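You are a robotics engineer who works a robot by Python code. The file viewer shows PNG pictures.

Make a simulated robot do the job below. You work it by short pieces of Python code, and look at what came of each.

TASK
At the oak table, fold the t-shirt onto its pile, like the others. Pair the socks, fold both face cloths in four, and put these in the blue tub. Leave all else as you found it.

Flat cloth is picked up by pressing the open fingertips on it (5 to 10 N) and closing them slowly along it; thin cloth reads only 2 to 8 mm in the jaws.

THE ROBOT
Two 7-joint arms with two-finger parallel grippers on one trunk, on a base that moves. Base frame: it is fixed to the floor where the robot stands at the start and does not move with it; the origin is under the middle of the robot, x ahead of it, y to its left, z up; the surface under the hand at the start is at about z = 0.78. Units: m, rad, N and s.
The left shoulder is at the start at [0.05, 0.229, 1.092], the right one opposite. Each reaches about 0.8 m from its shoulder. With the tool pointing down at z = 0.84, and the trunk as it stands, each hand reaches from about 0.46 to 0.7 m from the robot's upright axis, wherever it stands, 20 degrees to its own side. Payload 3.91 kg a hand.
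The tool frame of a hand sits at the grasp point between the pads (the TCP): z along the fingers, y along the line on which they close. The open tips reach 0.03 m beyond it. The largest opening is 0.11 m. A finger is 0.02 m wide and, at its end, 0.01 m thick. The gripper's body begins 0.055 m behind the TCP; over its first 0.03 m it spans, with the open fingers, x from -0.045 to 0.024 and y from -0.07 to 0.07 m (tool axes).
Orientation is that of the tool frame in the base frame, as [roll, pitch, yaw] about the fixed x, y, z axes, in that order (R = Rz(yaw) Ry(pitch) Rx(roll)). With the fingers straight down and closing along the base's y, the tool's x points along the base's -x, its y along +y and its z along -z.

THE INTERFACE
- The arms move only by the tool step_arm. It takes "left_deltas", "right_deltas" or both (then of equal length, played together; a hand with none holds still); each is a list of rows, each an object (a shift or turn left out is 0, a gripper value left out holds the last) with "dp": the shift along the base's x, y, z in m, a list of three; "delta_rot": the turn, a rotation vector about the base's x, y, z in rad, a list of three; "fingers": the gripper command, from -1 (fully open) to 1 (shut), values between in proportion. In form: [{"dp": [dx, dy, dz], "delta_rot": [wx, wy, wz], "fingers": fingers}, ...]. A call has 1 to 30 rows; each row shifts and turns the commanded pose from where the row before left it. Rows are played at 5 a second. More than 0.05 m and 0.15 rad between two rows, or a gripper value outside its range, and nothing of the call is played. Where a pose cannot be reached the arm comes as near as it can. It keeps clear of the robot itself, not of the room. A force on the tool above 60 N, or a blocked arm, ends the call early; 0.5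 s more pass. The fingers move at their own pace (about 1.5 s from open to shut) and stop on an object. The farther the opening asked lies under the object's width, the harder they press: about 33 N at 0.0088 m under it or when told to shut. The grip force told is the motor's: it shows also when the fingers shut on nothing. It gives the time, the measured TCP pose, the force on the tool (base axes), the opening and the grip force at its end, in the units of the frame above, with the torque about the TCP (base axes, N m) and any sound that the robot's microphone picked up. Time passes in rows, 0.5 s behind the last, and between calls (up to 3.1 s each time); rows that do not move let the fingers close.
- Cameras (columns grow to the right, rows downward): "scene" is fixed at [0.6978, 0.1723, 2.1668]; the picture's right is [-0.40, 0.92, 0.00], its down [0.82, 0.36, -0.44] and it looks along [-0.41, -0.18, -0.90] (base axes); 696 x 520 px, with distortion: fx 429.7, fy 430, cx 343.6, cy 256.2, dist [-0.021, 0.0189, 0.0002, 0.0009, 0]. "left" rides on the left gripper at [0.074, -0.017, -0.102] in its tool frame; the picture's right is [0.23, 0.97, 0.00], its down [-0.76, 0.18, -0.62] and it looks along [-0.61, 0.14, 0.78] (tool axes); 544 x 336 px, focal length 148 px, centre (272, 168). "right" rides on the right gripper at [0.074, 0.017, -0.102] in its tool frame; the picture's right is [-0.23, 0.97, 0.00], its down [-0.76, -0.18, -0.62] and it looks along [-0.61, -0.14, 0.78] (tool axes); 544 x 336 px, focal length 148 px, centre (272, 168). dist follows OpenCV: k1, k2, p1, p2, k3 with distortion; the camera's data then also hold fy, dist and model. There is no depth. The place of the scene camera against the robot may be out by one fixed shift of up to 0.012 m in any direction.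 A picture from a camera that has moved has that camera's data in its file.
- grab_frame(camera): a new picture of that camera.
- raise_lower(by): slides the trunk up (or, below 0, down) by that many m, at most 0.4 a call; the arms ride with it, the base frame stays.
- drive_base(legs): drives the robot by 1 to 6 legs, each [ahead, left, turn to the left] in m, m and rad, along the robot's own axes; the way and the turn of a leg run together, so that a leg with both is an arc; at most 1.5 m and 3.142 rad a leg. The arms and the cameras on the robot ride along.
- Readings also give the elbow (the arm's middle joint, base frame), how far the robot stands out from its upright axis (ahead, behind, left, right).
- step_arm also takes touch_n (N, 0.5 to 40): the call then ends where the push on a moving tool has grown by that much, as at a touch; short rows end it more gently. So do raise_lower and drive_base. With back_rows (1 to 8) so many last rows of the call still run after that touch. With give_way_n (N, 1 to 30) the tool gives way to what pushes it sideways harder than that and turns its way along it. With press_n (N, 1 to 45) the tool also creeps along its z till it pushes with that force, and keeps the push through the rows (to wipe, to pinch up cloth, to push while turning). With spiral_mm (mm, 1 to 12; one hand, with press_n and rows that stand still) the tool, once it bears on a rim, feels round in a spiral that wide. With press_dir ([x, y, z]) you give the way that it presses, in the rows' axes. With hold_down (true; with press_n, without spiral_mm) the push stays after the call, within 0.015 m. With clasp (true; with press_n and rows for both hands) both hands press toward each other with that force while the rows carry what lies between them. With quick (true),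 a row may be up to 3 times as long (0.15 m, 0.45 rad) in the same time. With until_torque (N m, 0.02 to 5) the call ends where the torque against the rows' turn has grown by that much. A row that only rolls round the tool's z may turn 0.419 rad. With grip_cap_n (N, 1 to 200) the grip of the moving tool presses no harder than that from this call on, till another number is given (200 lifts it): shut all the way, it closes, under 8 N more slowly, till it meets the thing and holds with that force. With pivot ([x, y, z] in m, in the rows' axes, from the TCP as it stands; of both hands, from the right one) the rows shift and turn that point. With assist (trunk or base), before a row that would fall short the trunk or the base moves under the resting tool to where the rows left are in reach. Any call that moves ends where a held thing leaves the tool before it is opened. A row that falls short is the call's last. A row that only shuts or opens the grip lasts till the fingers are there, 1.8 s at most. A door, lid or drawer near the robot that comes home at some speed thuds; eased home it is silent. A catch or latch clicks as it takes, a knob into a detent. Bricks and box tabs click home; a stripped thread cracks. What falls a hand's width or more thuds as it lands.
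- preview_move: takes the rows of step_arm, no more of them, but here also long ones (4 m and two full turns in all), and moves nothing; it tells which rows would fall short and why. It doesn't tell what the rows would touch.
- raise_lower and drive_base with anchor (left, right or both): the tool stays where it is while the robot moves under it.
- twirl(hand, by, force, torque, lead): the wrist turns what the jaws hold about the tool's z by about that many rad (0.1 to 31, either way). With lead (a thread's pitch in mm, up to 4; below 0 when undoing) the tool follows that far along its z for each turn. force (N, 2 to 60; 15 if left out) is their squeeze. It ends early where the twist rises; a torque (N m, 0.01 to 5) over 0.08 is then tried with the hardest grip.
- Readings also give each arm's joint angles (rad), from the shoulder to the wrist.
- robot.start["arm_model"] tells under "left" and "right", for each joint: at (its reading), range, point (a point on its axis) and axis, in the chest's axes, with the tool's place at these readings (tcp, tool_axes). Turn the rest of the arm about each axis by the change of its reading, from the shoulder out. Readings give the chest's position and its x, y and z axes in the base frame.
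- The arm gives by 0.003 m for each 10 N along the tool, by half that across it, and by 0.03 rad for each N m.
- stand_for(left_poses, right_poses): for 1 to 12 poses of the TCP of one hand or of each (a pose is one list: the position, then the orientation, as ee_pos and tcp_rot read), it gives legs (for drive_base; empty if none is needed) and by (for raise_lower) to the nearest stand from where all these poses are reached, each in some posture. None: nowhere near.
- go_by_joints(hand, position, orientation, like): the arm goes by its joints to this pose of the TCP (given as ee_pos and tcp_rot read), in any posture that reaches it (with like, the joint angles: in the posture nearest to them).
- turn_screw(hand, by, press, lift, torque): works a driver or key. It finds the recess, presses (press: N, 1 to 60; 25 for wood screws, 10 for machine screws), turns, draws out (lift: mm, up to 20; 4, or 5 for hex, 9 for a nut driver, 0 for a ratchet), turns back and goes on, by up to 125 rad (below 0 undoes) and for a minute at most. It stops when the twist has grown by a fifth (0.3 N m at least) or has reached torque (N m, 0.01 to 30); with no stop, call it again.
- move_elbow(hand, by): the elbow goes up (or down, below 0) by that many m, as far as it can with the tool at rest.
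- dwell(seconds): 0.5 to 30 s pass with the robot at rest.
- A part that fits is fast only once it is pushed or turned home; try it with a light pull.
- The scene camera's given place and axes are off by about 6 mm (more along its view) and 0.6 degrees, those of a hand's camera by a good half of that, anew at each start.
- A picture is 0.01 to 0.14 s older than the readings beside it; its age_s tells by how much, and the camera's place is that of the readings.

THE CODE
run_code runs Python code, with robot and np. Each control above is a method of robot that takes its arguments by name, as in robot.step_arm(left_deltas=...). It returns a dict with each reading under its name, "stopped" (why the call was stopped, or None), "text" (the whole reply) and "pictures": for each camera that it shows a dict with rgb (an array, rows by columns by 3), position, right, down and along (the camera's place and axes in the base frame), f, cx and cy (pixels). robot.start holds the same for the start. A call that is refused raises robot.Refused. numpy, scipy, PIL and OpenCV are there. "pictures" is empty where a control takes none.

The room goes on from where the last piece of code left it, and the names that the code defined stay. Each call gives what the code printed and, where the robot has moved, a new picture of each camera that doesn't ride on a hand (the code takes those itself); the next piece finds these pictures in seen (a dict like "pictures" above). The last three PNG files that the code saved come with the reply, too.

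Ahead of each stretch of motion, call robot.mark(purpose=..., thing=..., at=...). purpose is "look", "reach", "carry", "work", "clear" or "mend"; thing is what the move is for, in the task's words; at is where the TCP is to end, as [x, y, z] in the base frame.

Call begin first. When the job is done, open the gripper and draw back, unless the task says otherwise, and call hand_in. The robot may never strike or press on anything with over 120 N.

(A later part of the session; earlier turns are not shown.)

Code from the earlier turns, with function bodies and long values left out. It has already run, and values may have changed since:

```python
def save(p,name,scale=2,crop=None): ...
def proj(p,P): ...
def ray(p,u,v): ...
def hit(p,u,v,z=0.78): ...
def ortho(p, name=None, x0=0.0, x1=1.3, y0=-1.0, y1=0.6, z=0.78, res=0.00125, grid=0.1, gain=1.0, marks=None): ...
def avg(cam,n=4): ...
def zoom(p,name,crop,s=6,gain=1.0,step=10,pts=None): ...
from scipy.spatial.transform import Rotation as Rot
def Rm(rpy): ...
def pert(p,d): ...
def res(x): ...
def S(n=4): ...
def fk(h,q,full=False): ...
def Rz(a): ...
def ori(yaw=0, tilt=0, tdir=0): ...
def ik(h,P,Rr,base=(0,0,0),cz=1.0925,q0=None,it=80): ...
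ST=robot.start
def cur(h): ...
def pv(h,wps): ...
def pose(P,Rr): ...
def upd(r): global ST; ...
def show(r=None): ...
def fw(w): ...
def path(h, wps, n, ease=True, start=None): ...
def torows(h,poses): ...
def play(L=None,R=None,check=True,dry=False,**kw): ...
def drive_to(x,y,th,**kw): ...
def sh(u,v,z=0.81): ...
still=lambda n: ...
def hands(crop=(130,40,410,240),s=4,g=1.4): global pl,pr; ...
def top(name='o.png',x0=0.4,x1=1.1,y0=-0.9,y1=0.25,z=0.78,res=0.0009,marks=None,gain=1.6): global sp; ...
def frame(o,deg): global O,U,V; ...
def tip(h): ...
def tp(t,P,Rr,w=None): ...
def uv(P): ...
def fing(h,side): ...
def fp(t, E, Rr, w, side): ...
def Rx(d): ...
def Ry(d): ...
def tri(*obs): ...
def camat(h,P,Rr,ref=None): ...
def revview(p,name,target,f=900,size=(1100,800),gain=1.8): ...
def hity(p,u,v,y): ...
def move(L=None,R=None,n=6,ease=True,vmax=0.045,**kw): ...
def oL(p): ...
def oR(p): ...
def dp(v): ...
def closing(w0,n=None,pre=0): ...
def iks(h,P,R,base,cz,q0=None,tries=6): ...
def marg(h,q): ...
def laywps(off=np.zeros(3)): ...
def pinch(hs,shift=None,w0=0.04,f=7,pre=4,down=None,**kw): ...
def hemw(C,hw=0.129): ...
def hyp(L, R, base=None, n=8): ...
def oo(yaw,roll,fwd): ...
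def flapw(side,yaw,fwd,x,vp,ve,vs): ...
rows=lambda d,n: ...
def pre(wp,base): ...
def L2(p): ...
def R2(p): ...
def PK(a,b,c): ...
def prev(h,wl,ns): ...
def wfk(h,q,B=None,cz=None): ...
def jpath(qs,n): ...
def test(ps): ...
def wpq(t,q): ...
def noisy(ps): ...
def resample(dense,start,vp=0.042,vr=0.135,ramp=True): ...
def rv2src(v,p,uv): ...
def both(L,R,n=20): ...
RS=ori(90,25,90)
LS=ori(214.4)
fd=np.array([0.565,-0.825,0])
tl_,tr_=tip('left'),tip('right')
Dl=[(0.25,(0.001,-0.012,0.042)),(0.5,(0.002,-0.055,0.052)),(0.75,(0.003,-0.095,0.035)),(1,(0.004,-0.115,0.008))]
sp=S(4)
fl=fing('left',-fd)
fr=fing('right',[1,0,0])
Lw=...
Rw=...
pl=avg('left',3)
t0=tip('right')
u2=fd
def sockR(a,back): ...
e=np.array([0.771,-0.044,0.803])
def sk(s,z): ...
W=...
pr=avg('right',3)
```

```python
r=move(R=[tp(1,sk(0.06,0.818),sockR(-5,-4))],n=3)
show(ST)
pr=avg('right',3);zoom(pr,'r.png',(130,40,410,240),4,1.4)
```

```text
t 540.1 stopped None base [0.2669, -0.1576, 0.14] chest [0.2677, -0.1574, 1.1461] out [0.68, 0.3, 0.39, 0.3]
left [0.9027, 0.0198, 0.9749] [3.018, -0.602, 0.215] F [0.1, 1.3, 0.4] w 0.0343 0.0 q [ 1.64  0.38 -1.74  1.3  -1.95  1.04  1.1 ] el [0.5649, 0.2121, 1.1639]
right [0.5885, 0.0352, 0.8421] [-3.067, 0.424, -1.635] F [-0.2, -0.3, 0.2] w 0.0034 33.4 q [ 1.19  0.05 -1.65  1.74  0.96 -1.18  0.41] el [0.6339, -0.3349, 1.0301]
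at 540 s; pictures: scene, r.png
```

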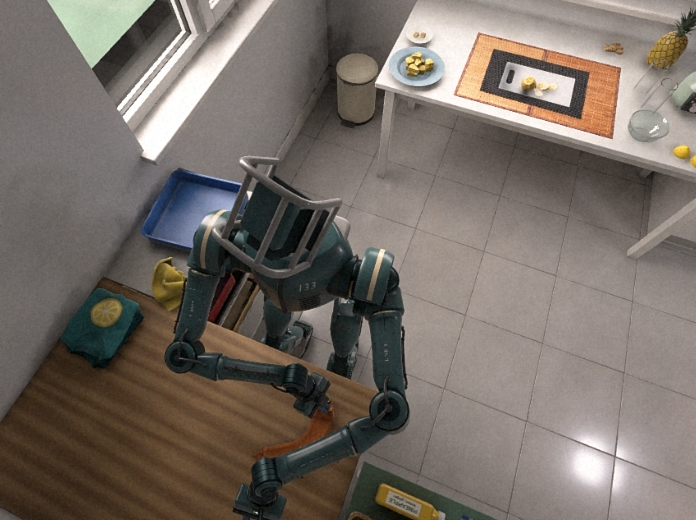

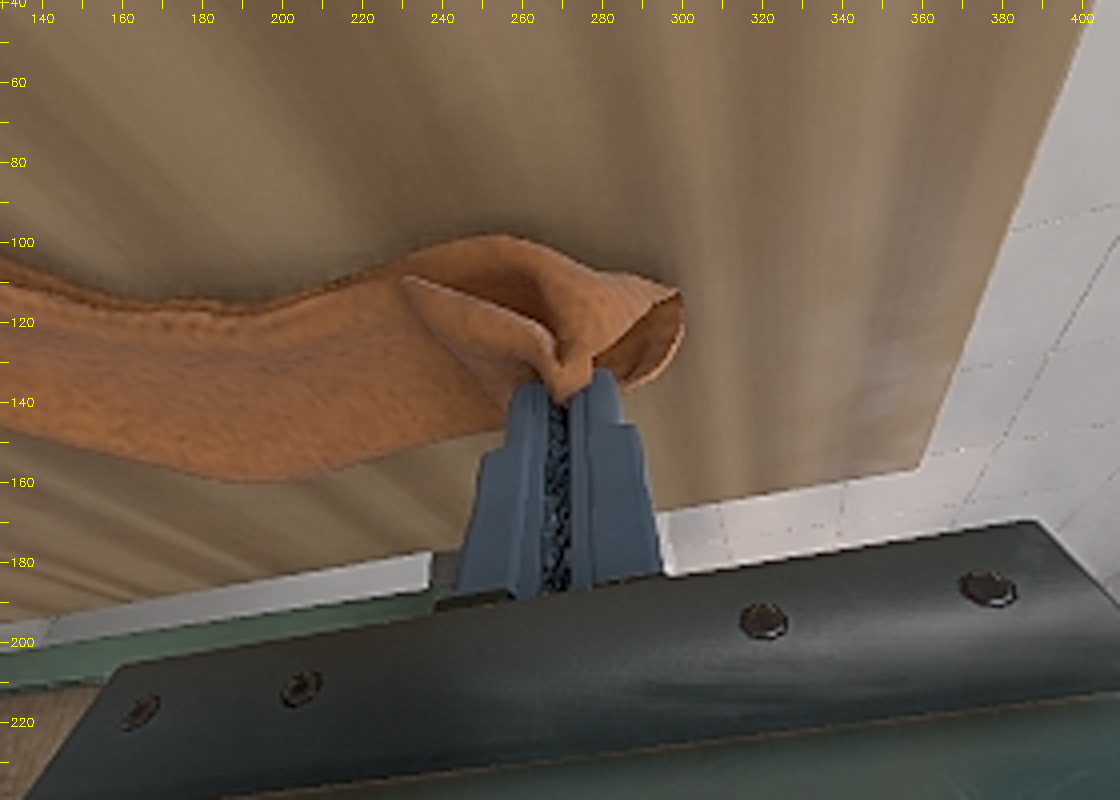

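```python
pts=[(0.556,0.021,0.784),(0.556,0.077,0.784),(0.60,0.015,0.784),(0.65,0.015,0.784)]
zoom(pr,'r.png',(190,70,340,180),8,1.6,pts=pts)
sp=S(6);zoom(sp,'s.png',(280,370,360,460),12,1.6,pts=pts)
```

```text
at 540 s; pictures: r.png, s.png
```

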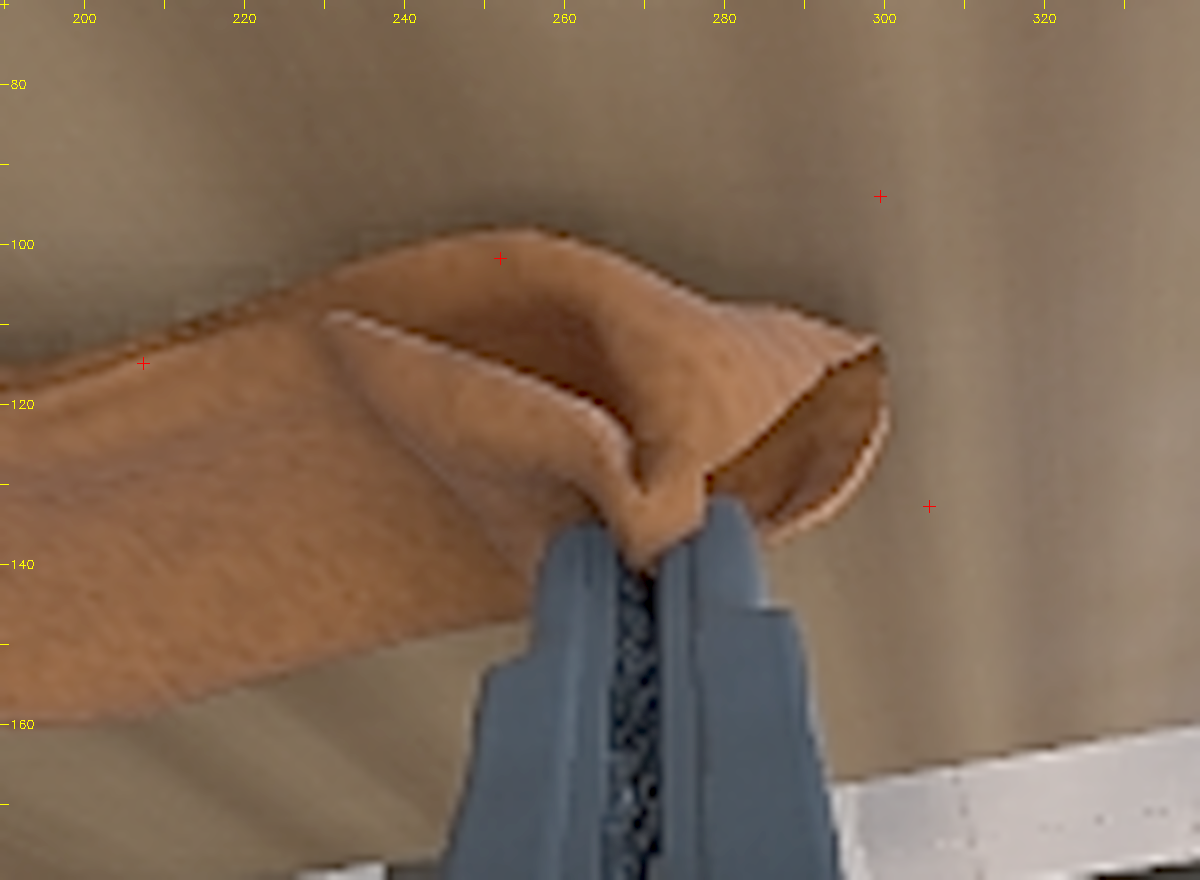

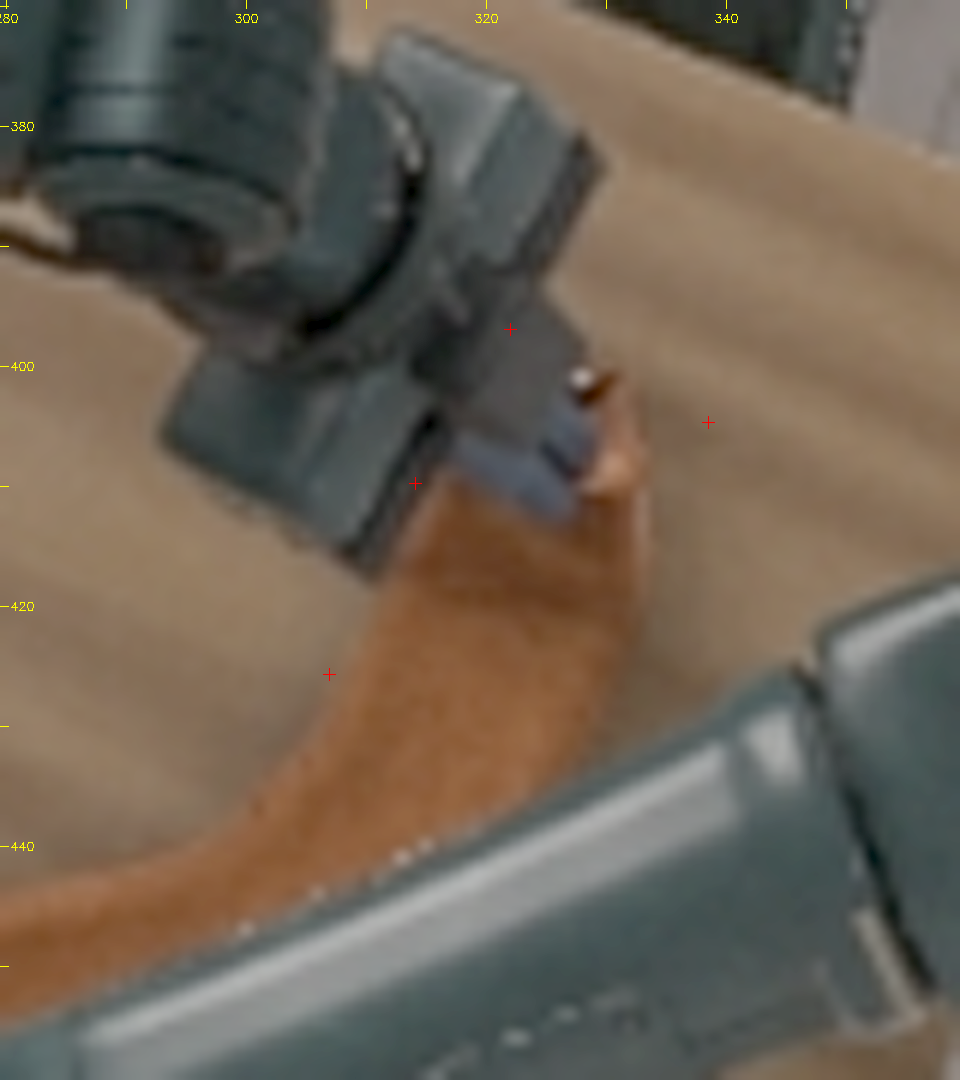

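```python
W=[tp(0.35,sk(0.42,0.868),sockR(-26,0)),tp(0.68,sk(0.8,0.85),sockR(-46,15)),tp(1,e,sockR(-55.6,30))]
r=move(R=W,n=11)
show(ST)
pr=avg('right',3);zoom(pr,'r.png',(110,20,410,240),4,1.4)
sp=S(6);ortho(sp,'o.png',x0=0.55,x1=0.88,y0=-0.2,y1=0.2,z=0.79,res=0.0004,grid=0.02,gain=1.6)
```

```text
t 543.3 stopped None base [0.2669, -0.1576, 0.14] chest [0.2677, -0.1575, 1.1461] out [0.68, 0.3, 0.39, 0.4]
left [0.9027, 0.0196, 0.9747] [3.018, -0.602, 0.215] F [0.2, 1.2, 0.4] w 0.0343 0.2 q [ 1.64  0.38 -1.74  1.3  -1.95  1.04  1.1 ] el [0.5649, 0.2121, 1.1639]
right [0.7687, -0.0632, 0.8255] [2.573, 0.381, -2.77] F [-0.5, -0.8, 0.2] w 0.0032 32.9 q [ 0.99  0.4  -1.28  1.47  1.26 -0.91  0.57] el [0.608, -0.445, 0.9889]
at 543 s; pictures: scene, r.png, o.png
```

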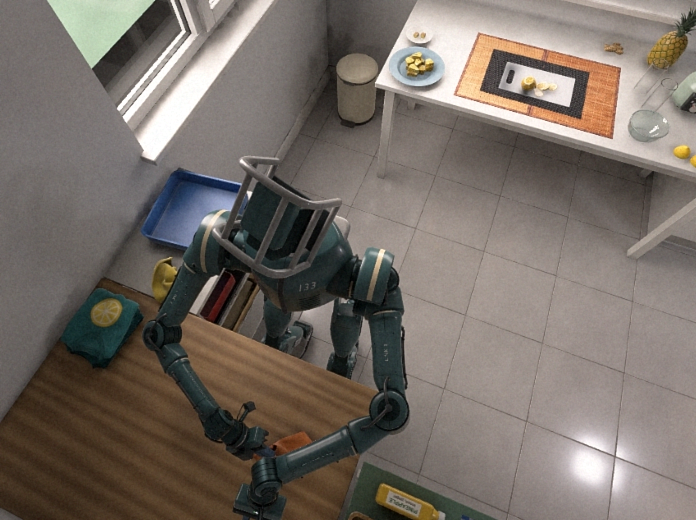

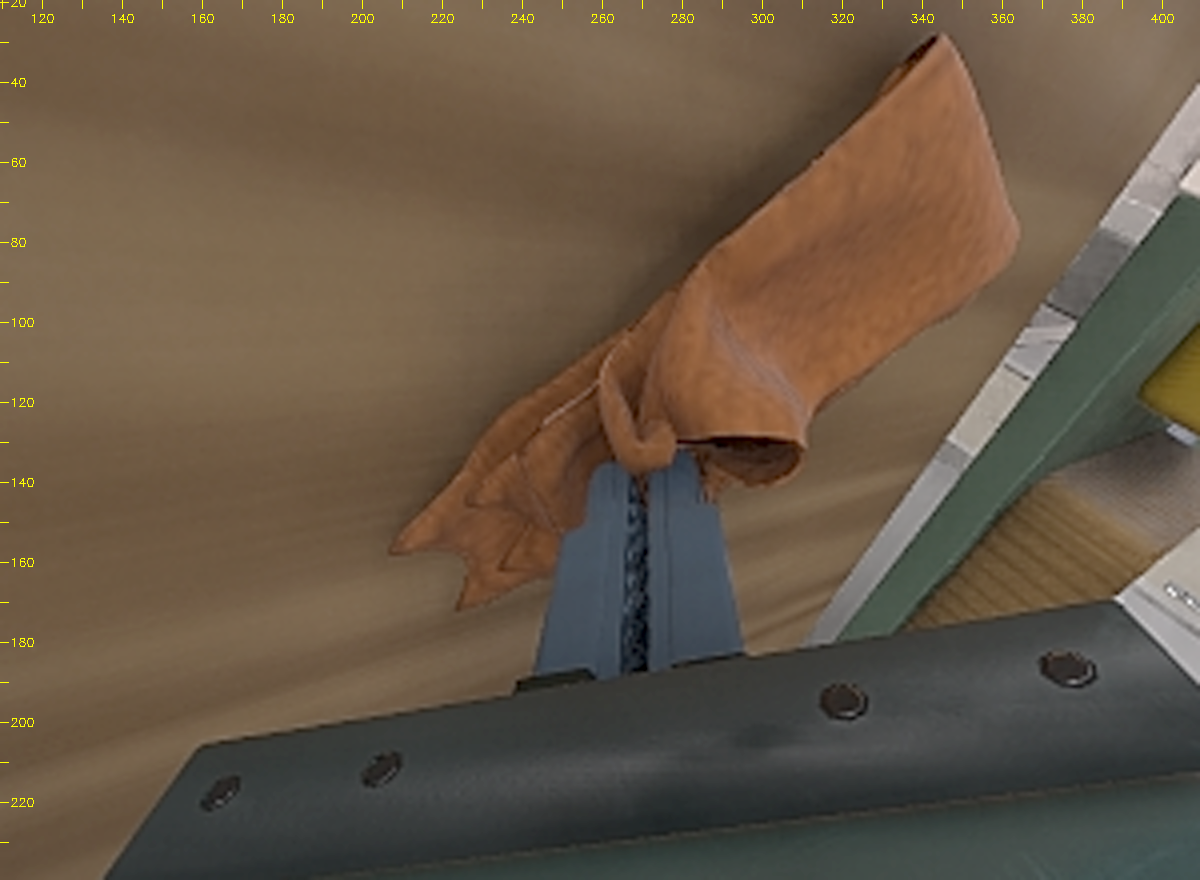

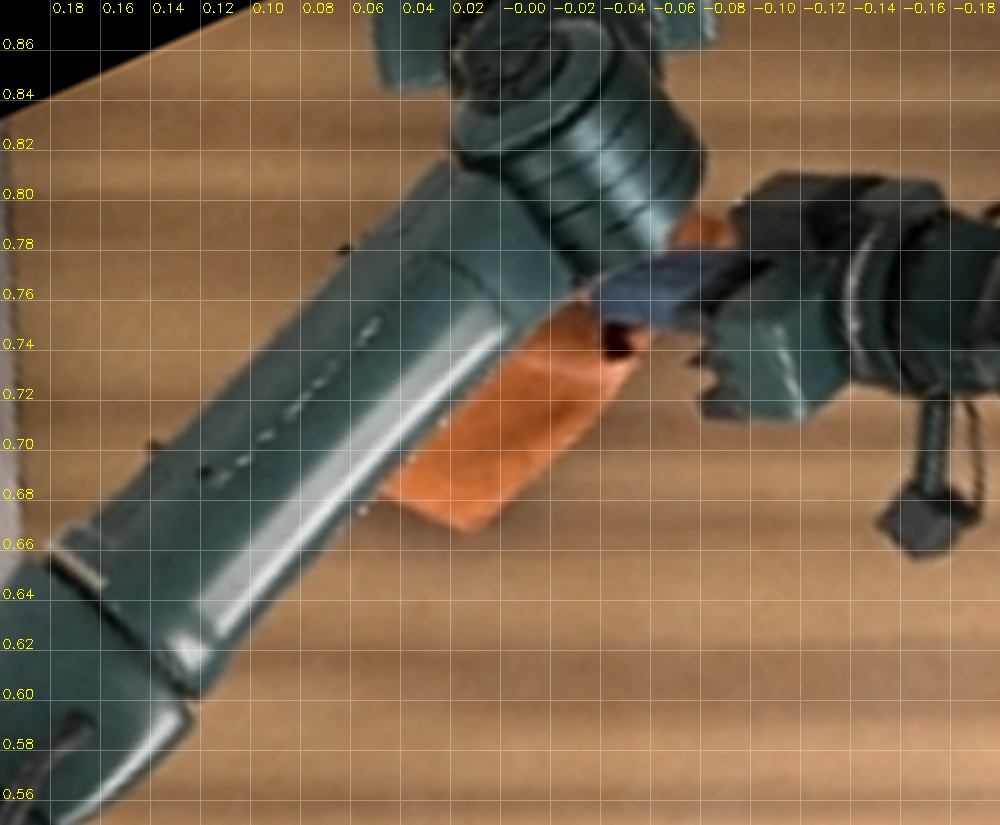

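```python
robot.mark(purpose='clear',thing='socks',at=[0.78,-0.17,0.93])
Re=sockR(-55.6,30)
e2=e+fd*0.012+[0,0,-0.002]
W=[tp(0.2,e2,Re,0),fp(0.5,e2+[0,0,0.006]+fd*0.003,Re,0.025,-fd),fp(0.7,e2+fd*0.03+[0,0,0.02],Re,0.03,-fd),tp(1,(0.79,-0.15,0.89),sockR(-55.6,15),0.035)]
r=move(R=W,n=10,ease=False)
show(ST)
pr=avg('right',3);zoom(pr,'r.png',(190,20,440,220),5,1.4)
sp=S(6);ortho(sp,'o.png',x0=0.55,x1=0.88,y0=-0.2,y1=0.2,z=0.79,res=0.0004,grid=0.02,gain=1.6)
```

```text
t 545.9 stopped None base [0.2669, -0.1575, 0.14] chest [0.2678, -0.1574, 1.1467] out [0.68, 0.3, 0.39, 0.47]
left [0.9026, 0.0197, 0.975] [3.018, -0.602, 0.215] F [0.0, 0.9, 0.2] w 0.0343 0.0 q [ 1.64  0.38 -1.74  1.3  -1.95  1.03  1.11] el [0.5649, 0.2121, 1.1639]
right [0.7827, -0.1632, 0.9168] [2.85, 0.419, -2.664] F [0.1, -0.3, 0.4] w 0.0354 0.1 q [ 1.18  0.65 -1.26  1.76  1.24 -1.18  0.65] el [0.6111, -0.5148, 1.0539]
at 546 s; pictures: scene, r.png, o.png
```

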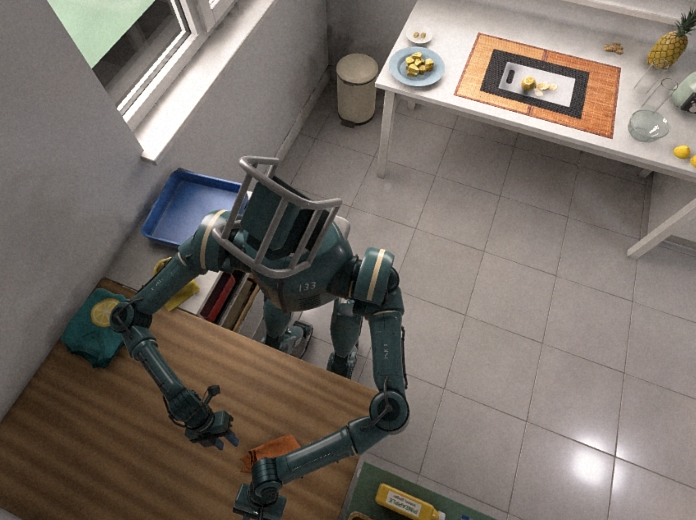

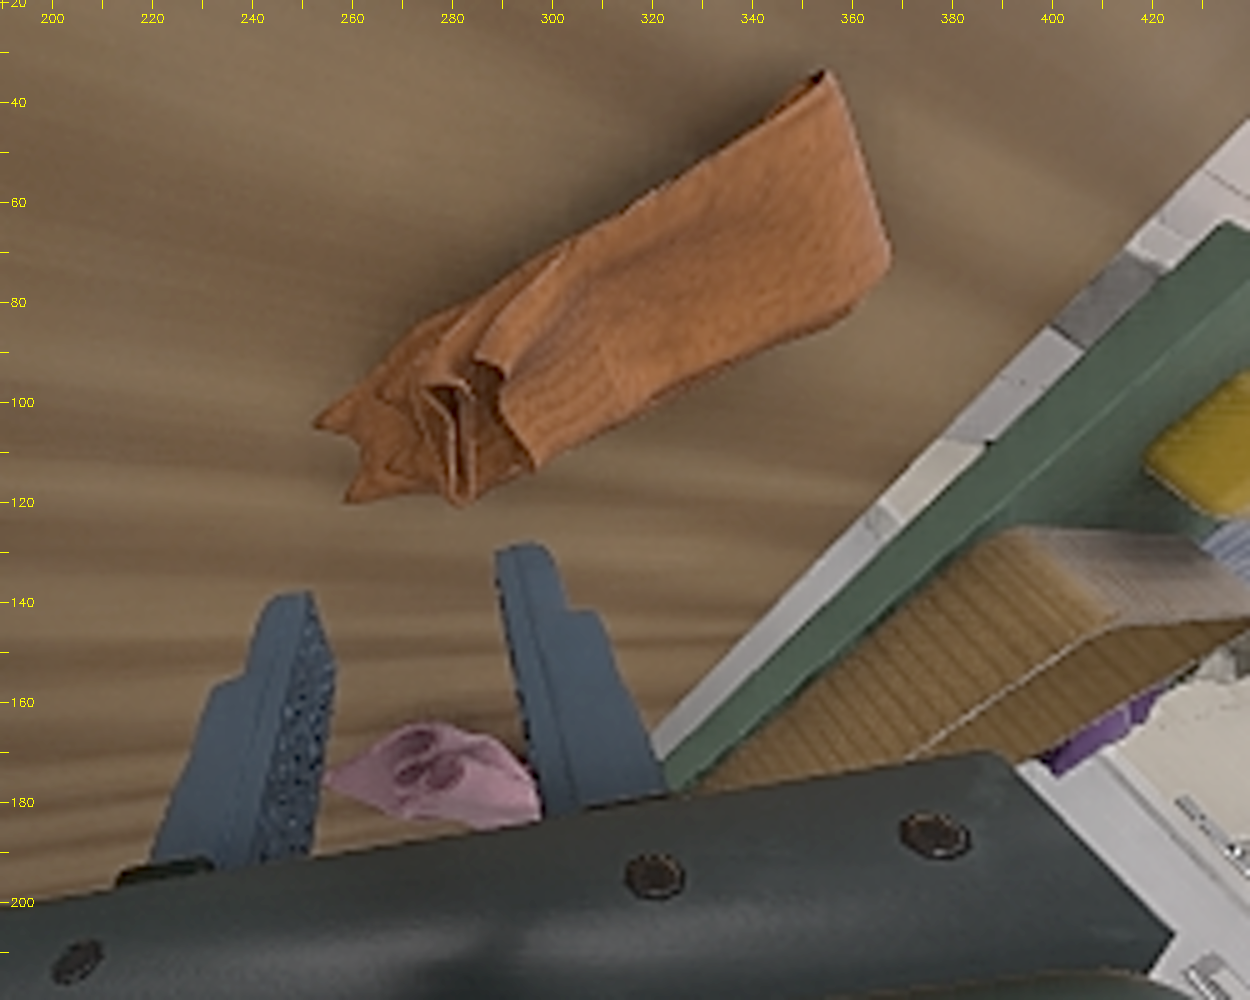

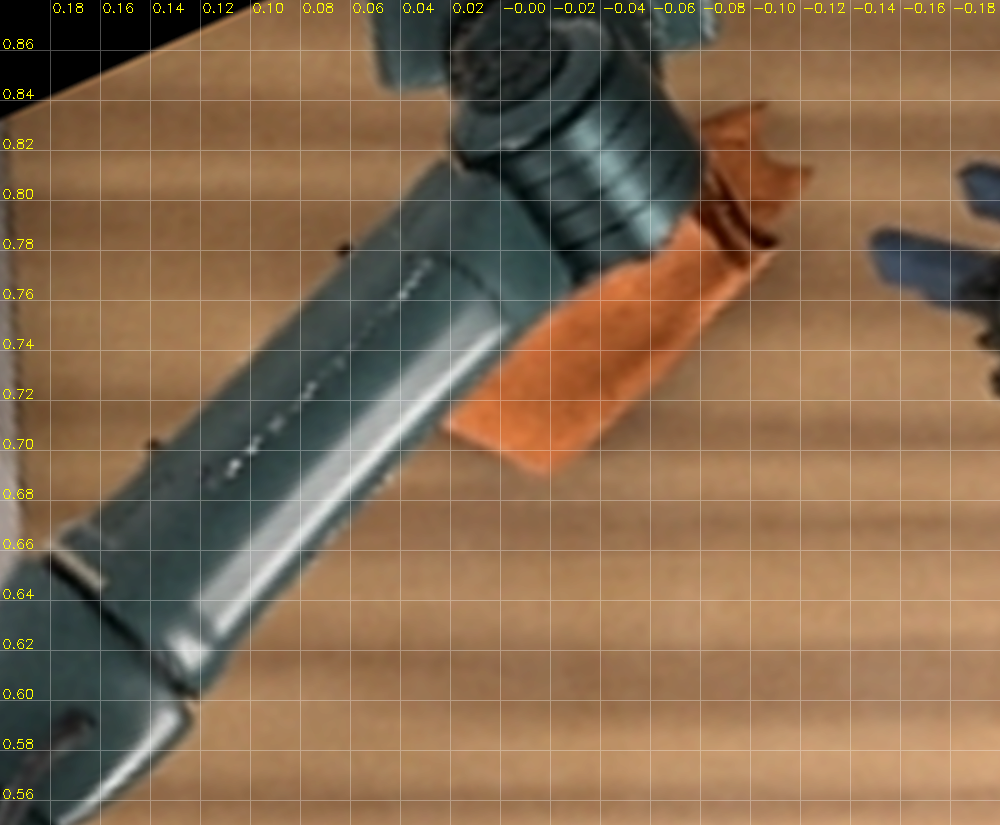

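```python
pl=avg('left',6);pr=avg('right',6)
vl=revview(pl,'l.png',(1.04,0.05,0.79),f=1500,size=(1100,800),gain=1.3)
vr=revview(pr,'r.png',(1.04,0.03,0.80),f=3000,size=(1000,600),gain=1.5)
print(pl['position'],pr['position'])
```

```text
[0.8999 0.0493 1.0979] [ 0.6914 -0.2254  0.9809]
at 546 s; pictures: l.png, r.png
```

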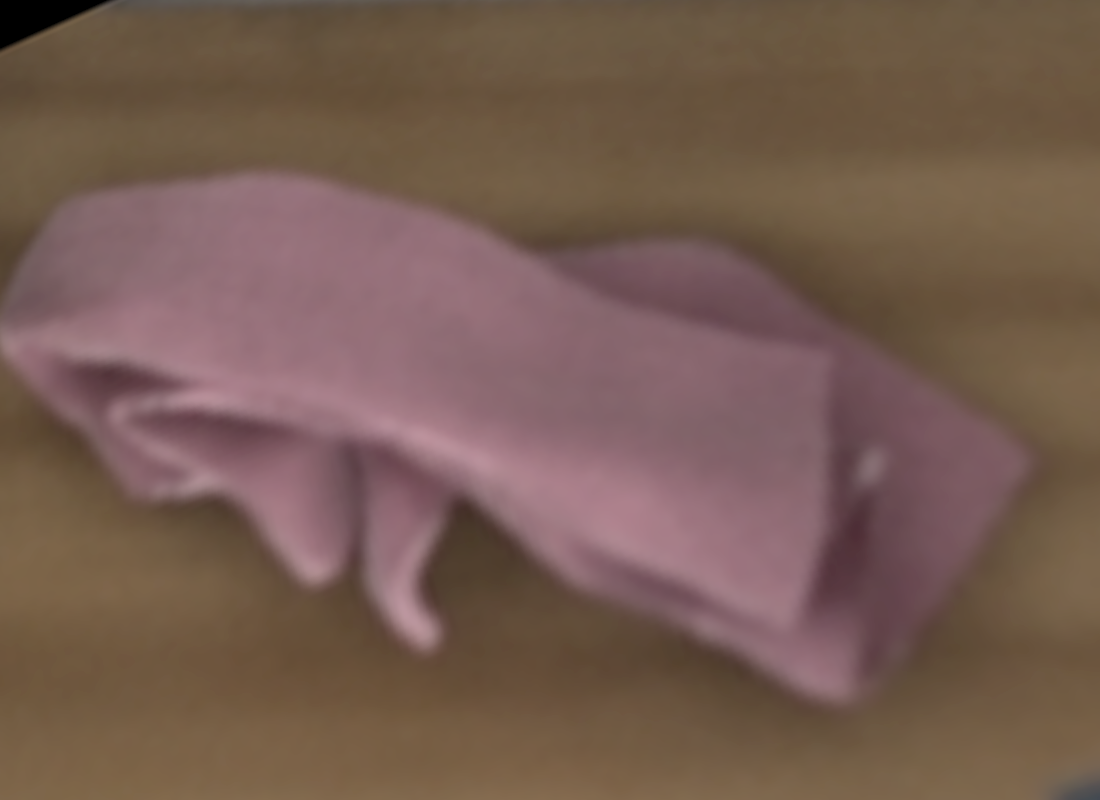

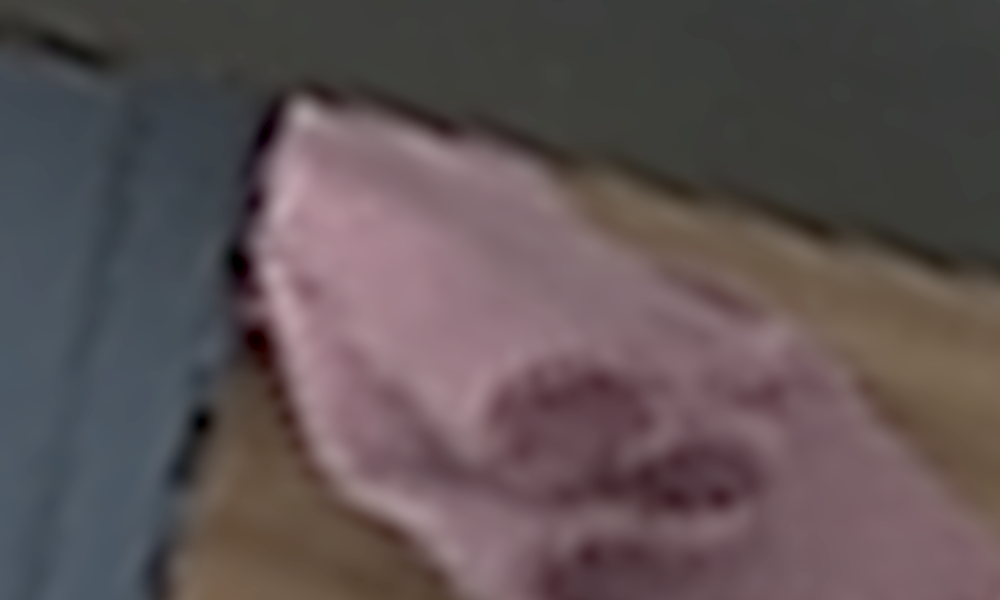

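```python
vr=revview(pr,'r.png',(1.02,-0.02,0.79),f=3000,size=(1000,600),gain=1.5)
vr0=revview(pr,'x.png',(1.04,0.03,0.80),f=3000,size=(1000,600),gain=1.5)
for nm,a,b in (('C2',(830,352),(790,335)),('fold3',(797,625),(485,420)),('fold2',(872,465),(765,480)),('fold1',(855,705),(535,590))):
    print(nm,tri((pl,rv2src(vl,pl,a)),(pr,rv2src(vr0,pr,b))))
print('C1',hit(pl,*rv2src(vl,pl,(1040,458)),0.783))
for cz in (1.146,1.09,1.04,1.0):
  for tl in (35,45,55):
    Rr=ori(180,tl,0);print(cz,tl,round(ik('left',np.array([1.04,0,0.80])-0.03*Rr[:,2],Rr,base=tuple(ST['robot x, y, heading']),cz=cz,q0=ST['left_joint angles'])[0],4),end=' | ')
    Rr=ori(205,tl,25);print(round(ik('right',np.array([1.028,-0.045,0.787])-0.03*Rr[:,2],Rr,base=tuple(ST['robot x, y, heading']),cz=cz,q0=[1.18,0.65,-1.26,1.2,1.24,-0.8,-2.4])[0],4))
import os;os.remove('x.png')
```

```text
C2 (array([ 1.0495, -0.014 ,  0.8006]), [0.0029, 0.0029])
fold3 (array([ 0.9862, -0.0024,  0.8071]), [0.0039, 0.0039])
fold2 (array([ 1.0275, -0.0238,  0.7881]), [0.0027, 0.0027])
fold1 (array([ 0.9751, -0.0172,  0.79  ]), [0.0053, 0.0053])
C1 [ 1.02931465 -0.06111053  0.783     ]
1.146 35 0.0557 | 0.0567
1.146 45 0.0218 | 0.0225
1.146 55 0.0091 | 0.0103
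1.09 35 0.0302 | 0.0409
1.09 45 0.0077 | 0.0073
1.09 55 0.0003 | 0.0002
1.04 35 0.0229 | 0.0215
1.04 45 0.0003 | 0.0002
1.04 55 0.0001 | 0.0002
1.0 35 0.0204 | 0.0184
1.0 45 0.0002 | 0.0002
1.0 55 0.0001 | 0.0001
at 546 s; pictures: r.png
```

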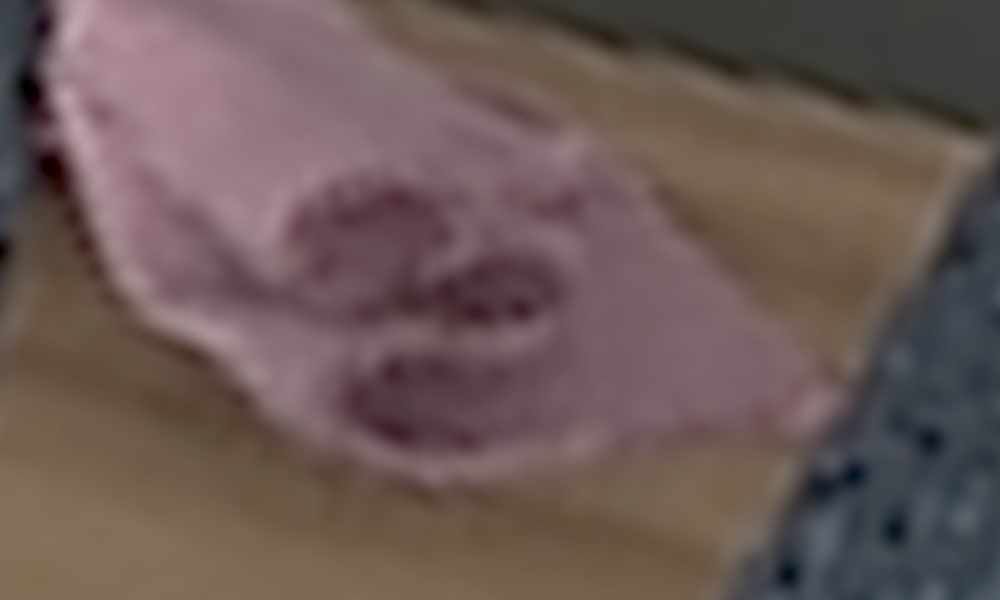

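```python
pl_a,vl_a=pl,vl
robot.mark(purpose='reach',thing='pink face cloth',at=[1.0,-0.01,0.87])
r=upd(robot.raise_lower(by=-0.10,anchor='right'))
show(ST)
def rollz(R_,d): return R_@Rot.from_rotvec([0,0,np.radians(d)]).as_matrix()
for d in (-35,35):
    R_=rollz(ori(180,47,0),d);y=R_[:,1]*np.sign(R_[1,1]);print(d,np.round(y,2),np.round(R_[:,0],2))
```

```text
t 548.0 stopped None base [0.2669, -0.1576, 0.14] chest [0.2679, -0.1574, 1.0452] out [0.68, 0.3, 0.39, 0.47]
left [0.9027, 0.0195, 0.8756] [3.017, -0.604, 0.215] F [0.0, 1.3, 0.5] w 0.0343 0.0 q [ 1.65  0.38 -1.74  1.3  -1.95  1.04  1.1 ] el [0.565, 0.212, 1.0642]
right [0.7835, -0.1628, 0.9176] [2.849, 0.421, -2.663] F [-0.2, -0.1, 0.0] w 0.0354 0.1 q [ 1.37  0.64 -1.19  1.77  1.41 -1.35  0.68] el [0.626, -0.5101, 1.0021]
-35 [-0.39  0.82 -0.42] [0.56 0.57 0.6 ]
35 [0.39 0.82 0.42] [ 0.56 -0.57  0.6 ]
at 548 s; pictures: scene
```

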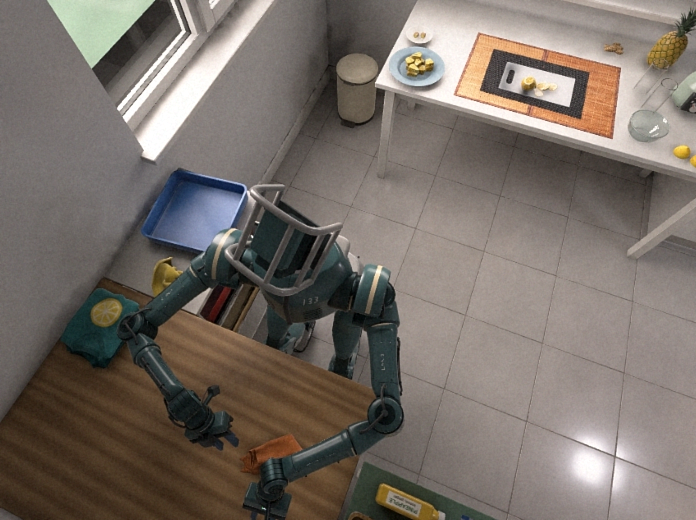

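```python
pl_b=avg('left',4)
RP=rollz(ori(180,48,0),30)
r=move(L=[tp(1,(1.035,-0.015,0.845),RP,0.036)],n=6)
show(ST)
pl=avg('left',6);pr=avg('right',6)
vl=revview(pl,'l.png',(1.03,-0.01,0.80),f=1000,size=(1100,900),gain=1.3)
vr=revview(pr,'r.png',(1.02,-0.02,0.80),f=3000,size=(1000,700),gain=1.5)
vb=revview(pl_b,'b.png',(1.03,-0.01,0.80),f=1500,size=(1100,800),gain=1.3)
print(pl['position'],pl_b['position'])
```

```text
t 550.0 stopped None base [0.2669, -0.1576, 0.14] chest [0.268, -0.1574, 1.0453] out [0.8, 0.3, 0.3, 0.47]
left [1.0128, -0.0146, 0.8643] [-2.632, -0.694, -0.712] F [0.1, 1.8, 0.3] w 0.0343 0.1 q [ 1.54 -0.01 -1.78  0.59 -1.93  0.72  0.19] el [0.596, 0.096, 1.0321]
right [0.7833, -0.1628, 0.9169] [2.849, 0.421, -2.663] F [-0.3, -0.7, 0.2] w 0.0354 0.1 q [ 1.37  0.64 -1.19  1.77  1.41 -1.35  0.68] el [0.6259, -0.5101, 1.0009]
[ 0.9851 -0.0377  0.9861] [0.9    0.0491 0.9986]
at 550 s; pictures: scene, l.png, r.png, b.png
```

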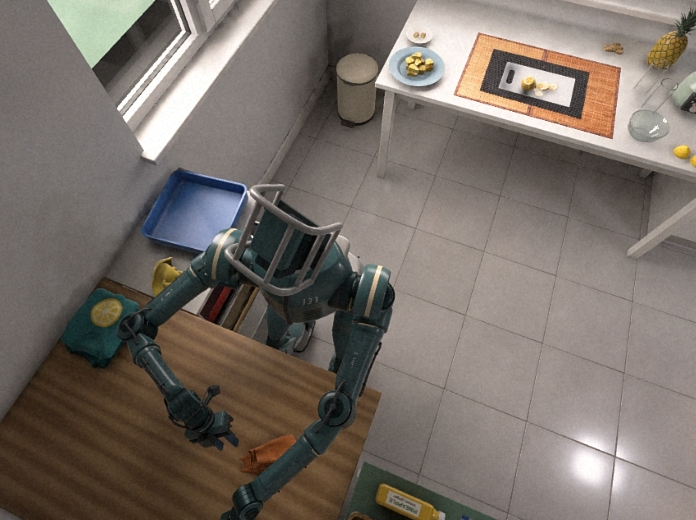

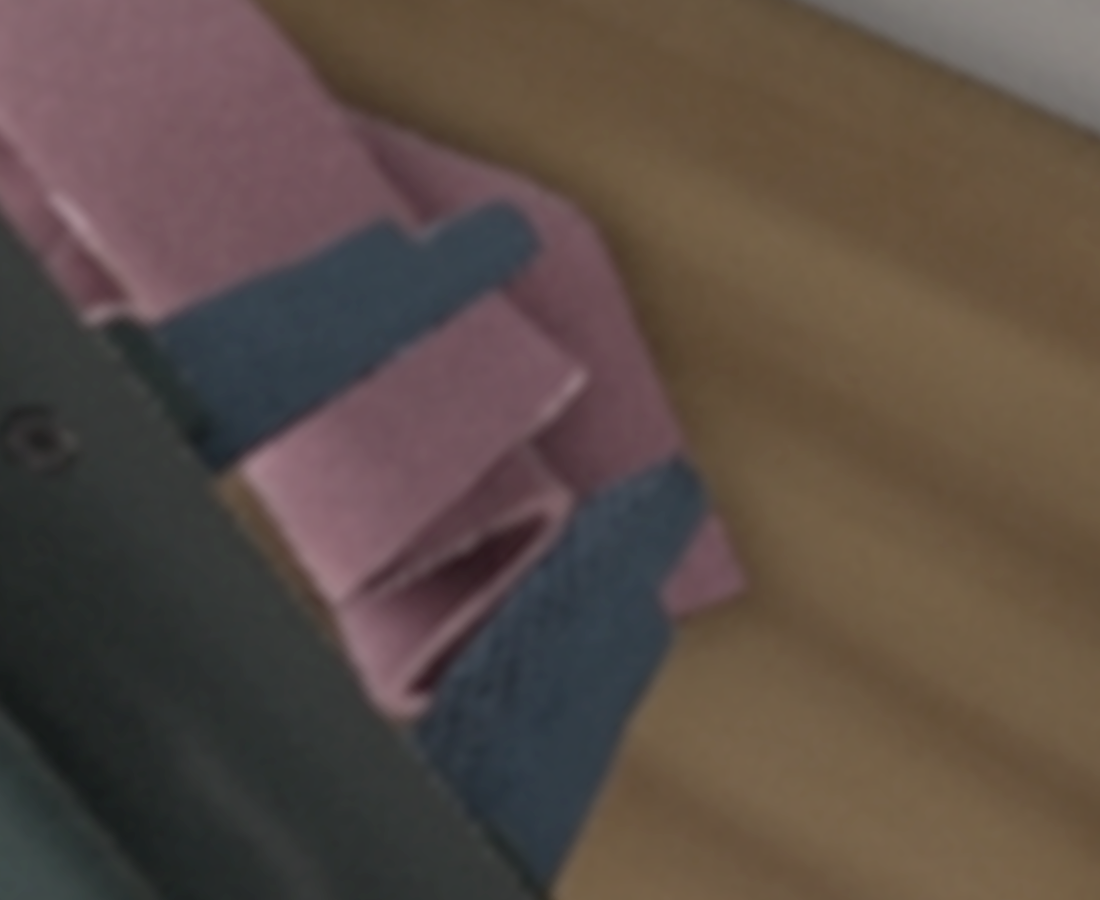

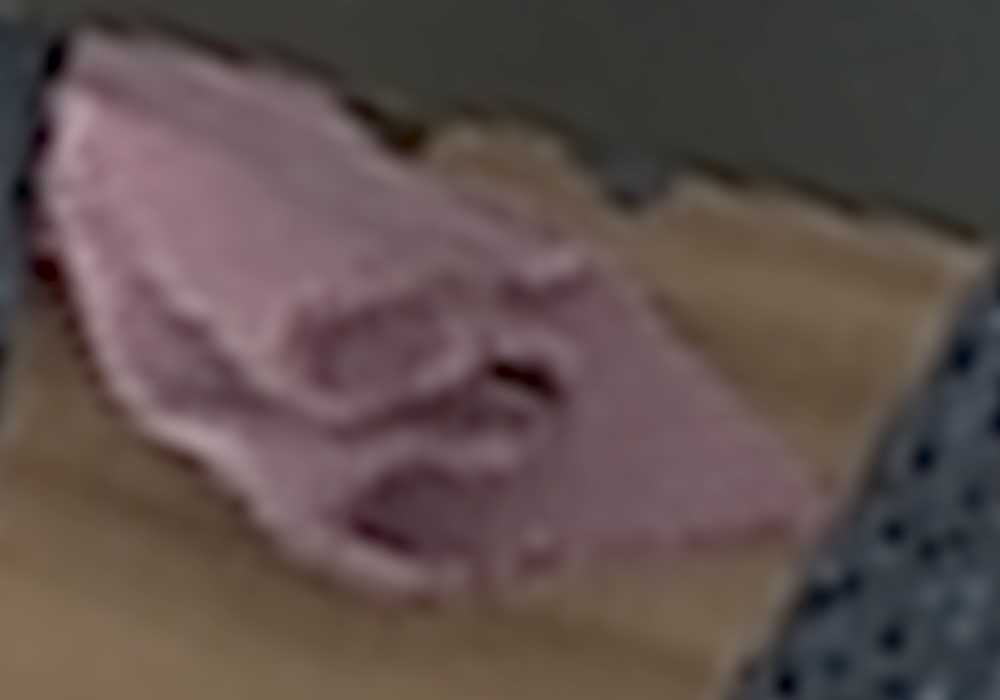

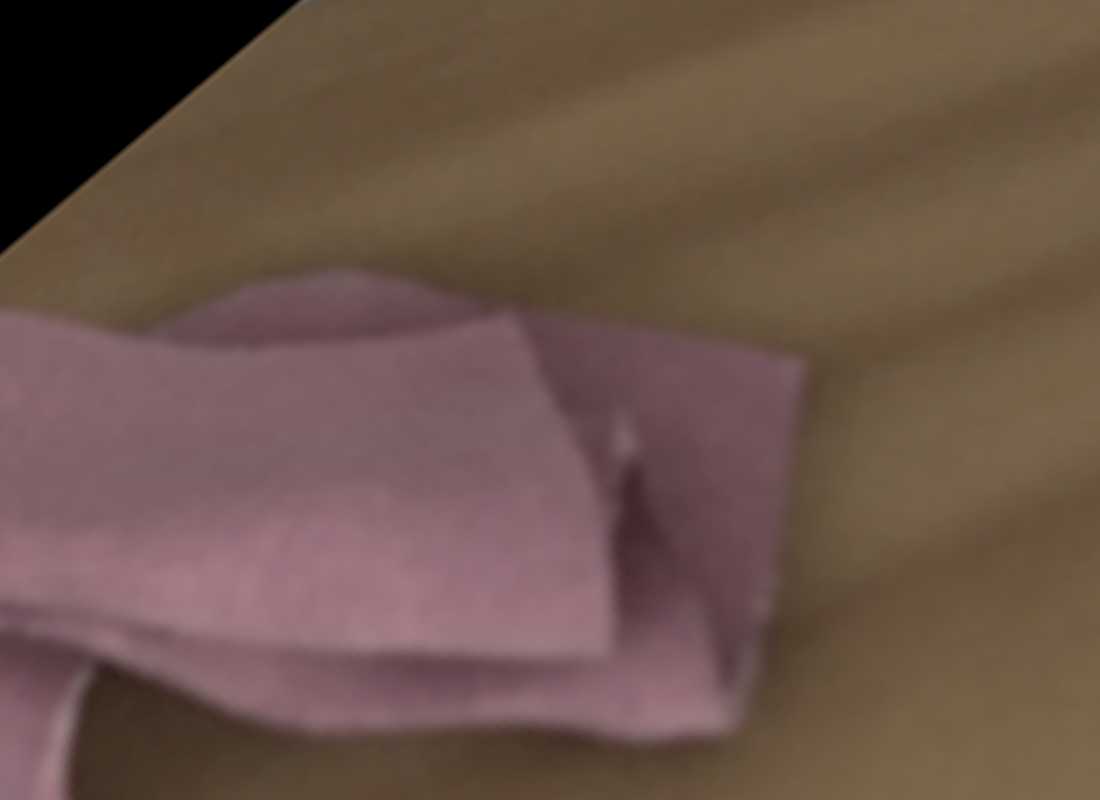

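```python
def T3(*obs): return tri(*[(p,rv2src(v,p,uv)) for p,v,uv in obs])
print('C2',T3((pl,vl,(586,376)),(pl_b,vb,(513,314))),T3((pl,vl,(586,376)),(pr,vr,(590,255))))
print('fold2',T3((pl,vl,(572,500)),(pl_b,vb,(622,412))),T3((pl,vl,(572,500)),(pr,vr,(575,350))))
print('fold3',T3((pl,vl,(335,602)),(pl_b,vb,(610,655))))
print('C1',T3((pl,vl,(747,592)),(pl_b,vb,(806,360))))
print('fold1',T3((pl,vl,(400,715)),(pl_b,vb,(735,728))))
print(fing('left',[0,-1,0]),fing('left',[0,1,0]))
```

```text
C2 (array([ 1.0441, -0.0094,  0.807 ]), [0.0003, 0.0003]) (array([ 1.0484, -0.0125,  0.8026]), [0.0048, 0.0048])
fold2 (array([ 1.0233, -0.0192,  0.8003]), [0.0006, 0.0006]) (array([ 1.0267, -0.0227,  0.798 ]), [0.0049, 0.0049])
fold3 (array([0.9825, 0.0046, 0.8096]), [0.0022, 0.0022])
C1 (array([ 1.0276, -0.0574,  0.7884]), [0.001, 0.001])
fold1 (array([ 0.972 , -0.0125,  0.7892]), [0.0013, 0.0013])
[ 1.02931243 -0.02929469  0.83773822] [1.04077277e+00 3.65379382e-04 8.50600220e-01]
at 550 s; pictures: none, as the robot has not moved
```

```python
yv=RP[:,1]*np.sign(RP[1,1])
G=np.array([1.050,0.005,0.8045])
r=move(L=[fp(0.5,G+0.006*yv+[0.001,0,0.014],RP,0.034,[0,1,0]),fp(1,G+0.006*yv,RP,0.034,[0,1,0])],n=5)
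pl=avg('left',3);zoom(pl,'l.png',(200,80,350,200),8,1.3)
pr=avg('right',4);vr=revview(pr,'r.png',(1.02,-0.02,0.80),f=3000,size=(1000,700),gain=1.5)
show(ST)
```

```text
t 551.4 stopped None base [0.2669, -0.1576, 0.14] chest [0.268, -0.1574, 1.0453] out [0.81, 0.3, 0.3, 0.47]
left [1.0237, -0.0046, 0.8208] [-2.637, -0.702, -0.709] F [0.2, 1.5, 0.6] w 0.0343 0.0 q [ 1.42 -0.14 -1.72  0.27 -1.84  0.61 -0.04] el [0.5921, 0.056, 0.9978]
right [0.7833, -0.1629, 0.9169] [2.848, 0.419, -2.663] F [-0.2, -0.5, 0.0] w 0.0354 0.1 q [ 1.37  0.64 -1.19  1.77  1.41 -1.35  0.68] el [0.6259, -0.5101, 1.0009]
at 552 s; pictures: scene, l.png, r.png
```

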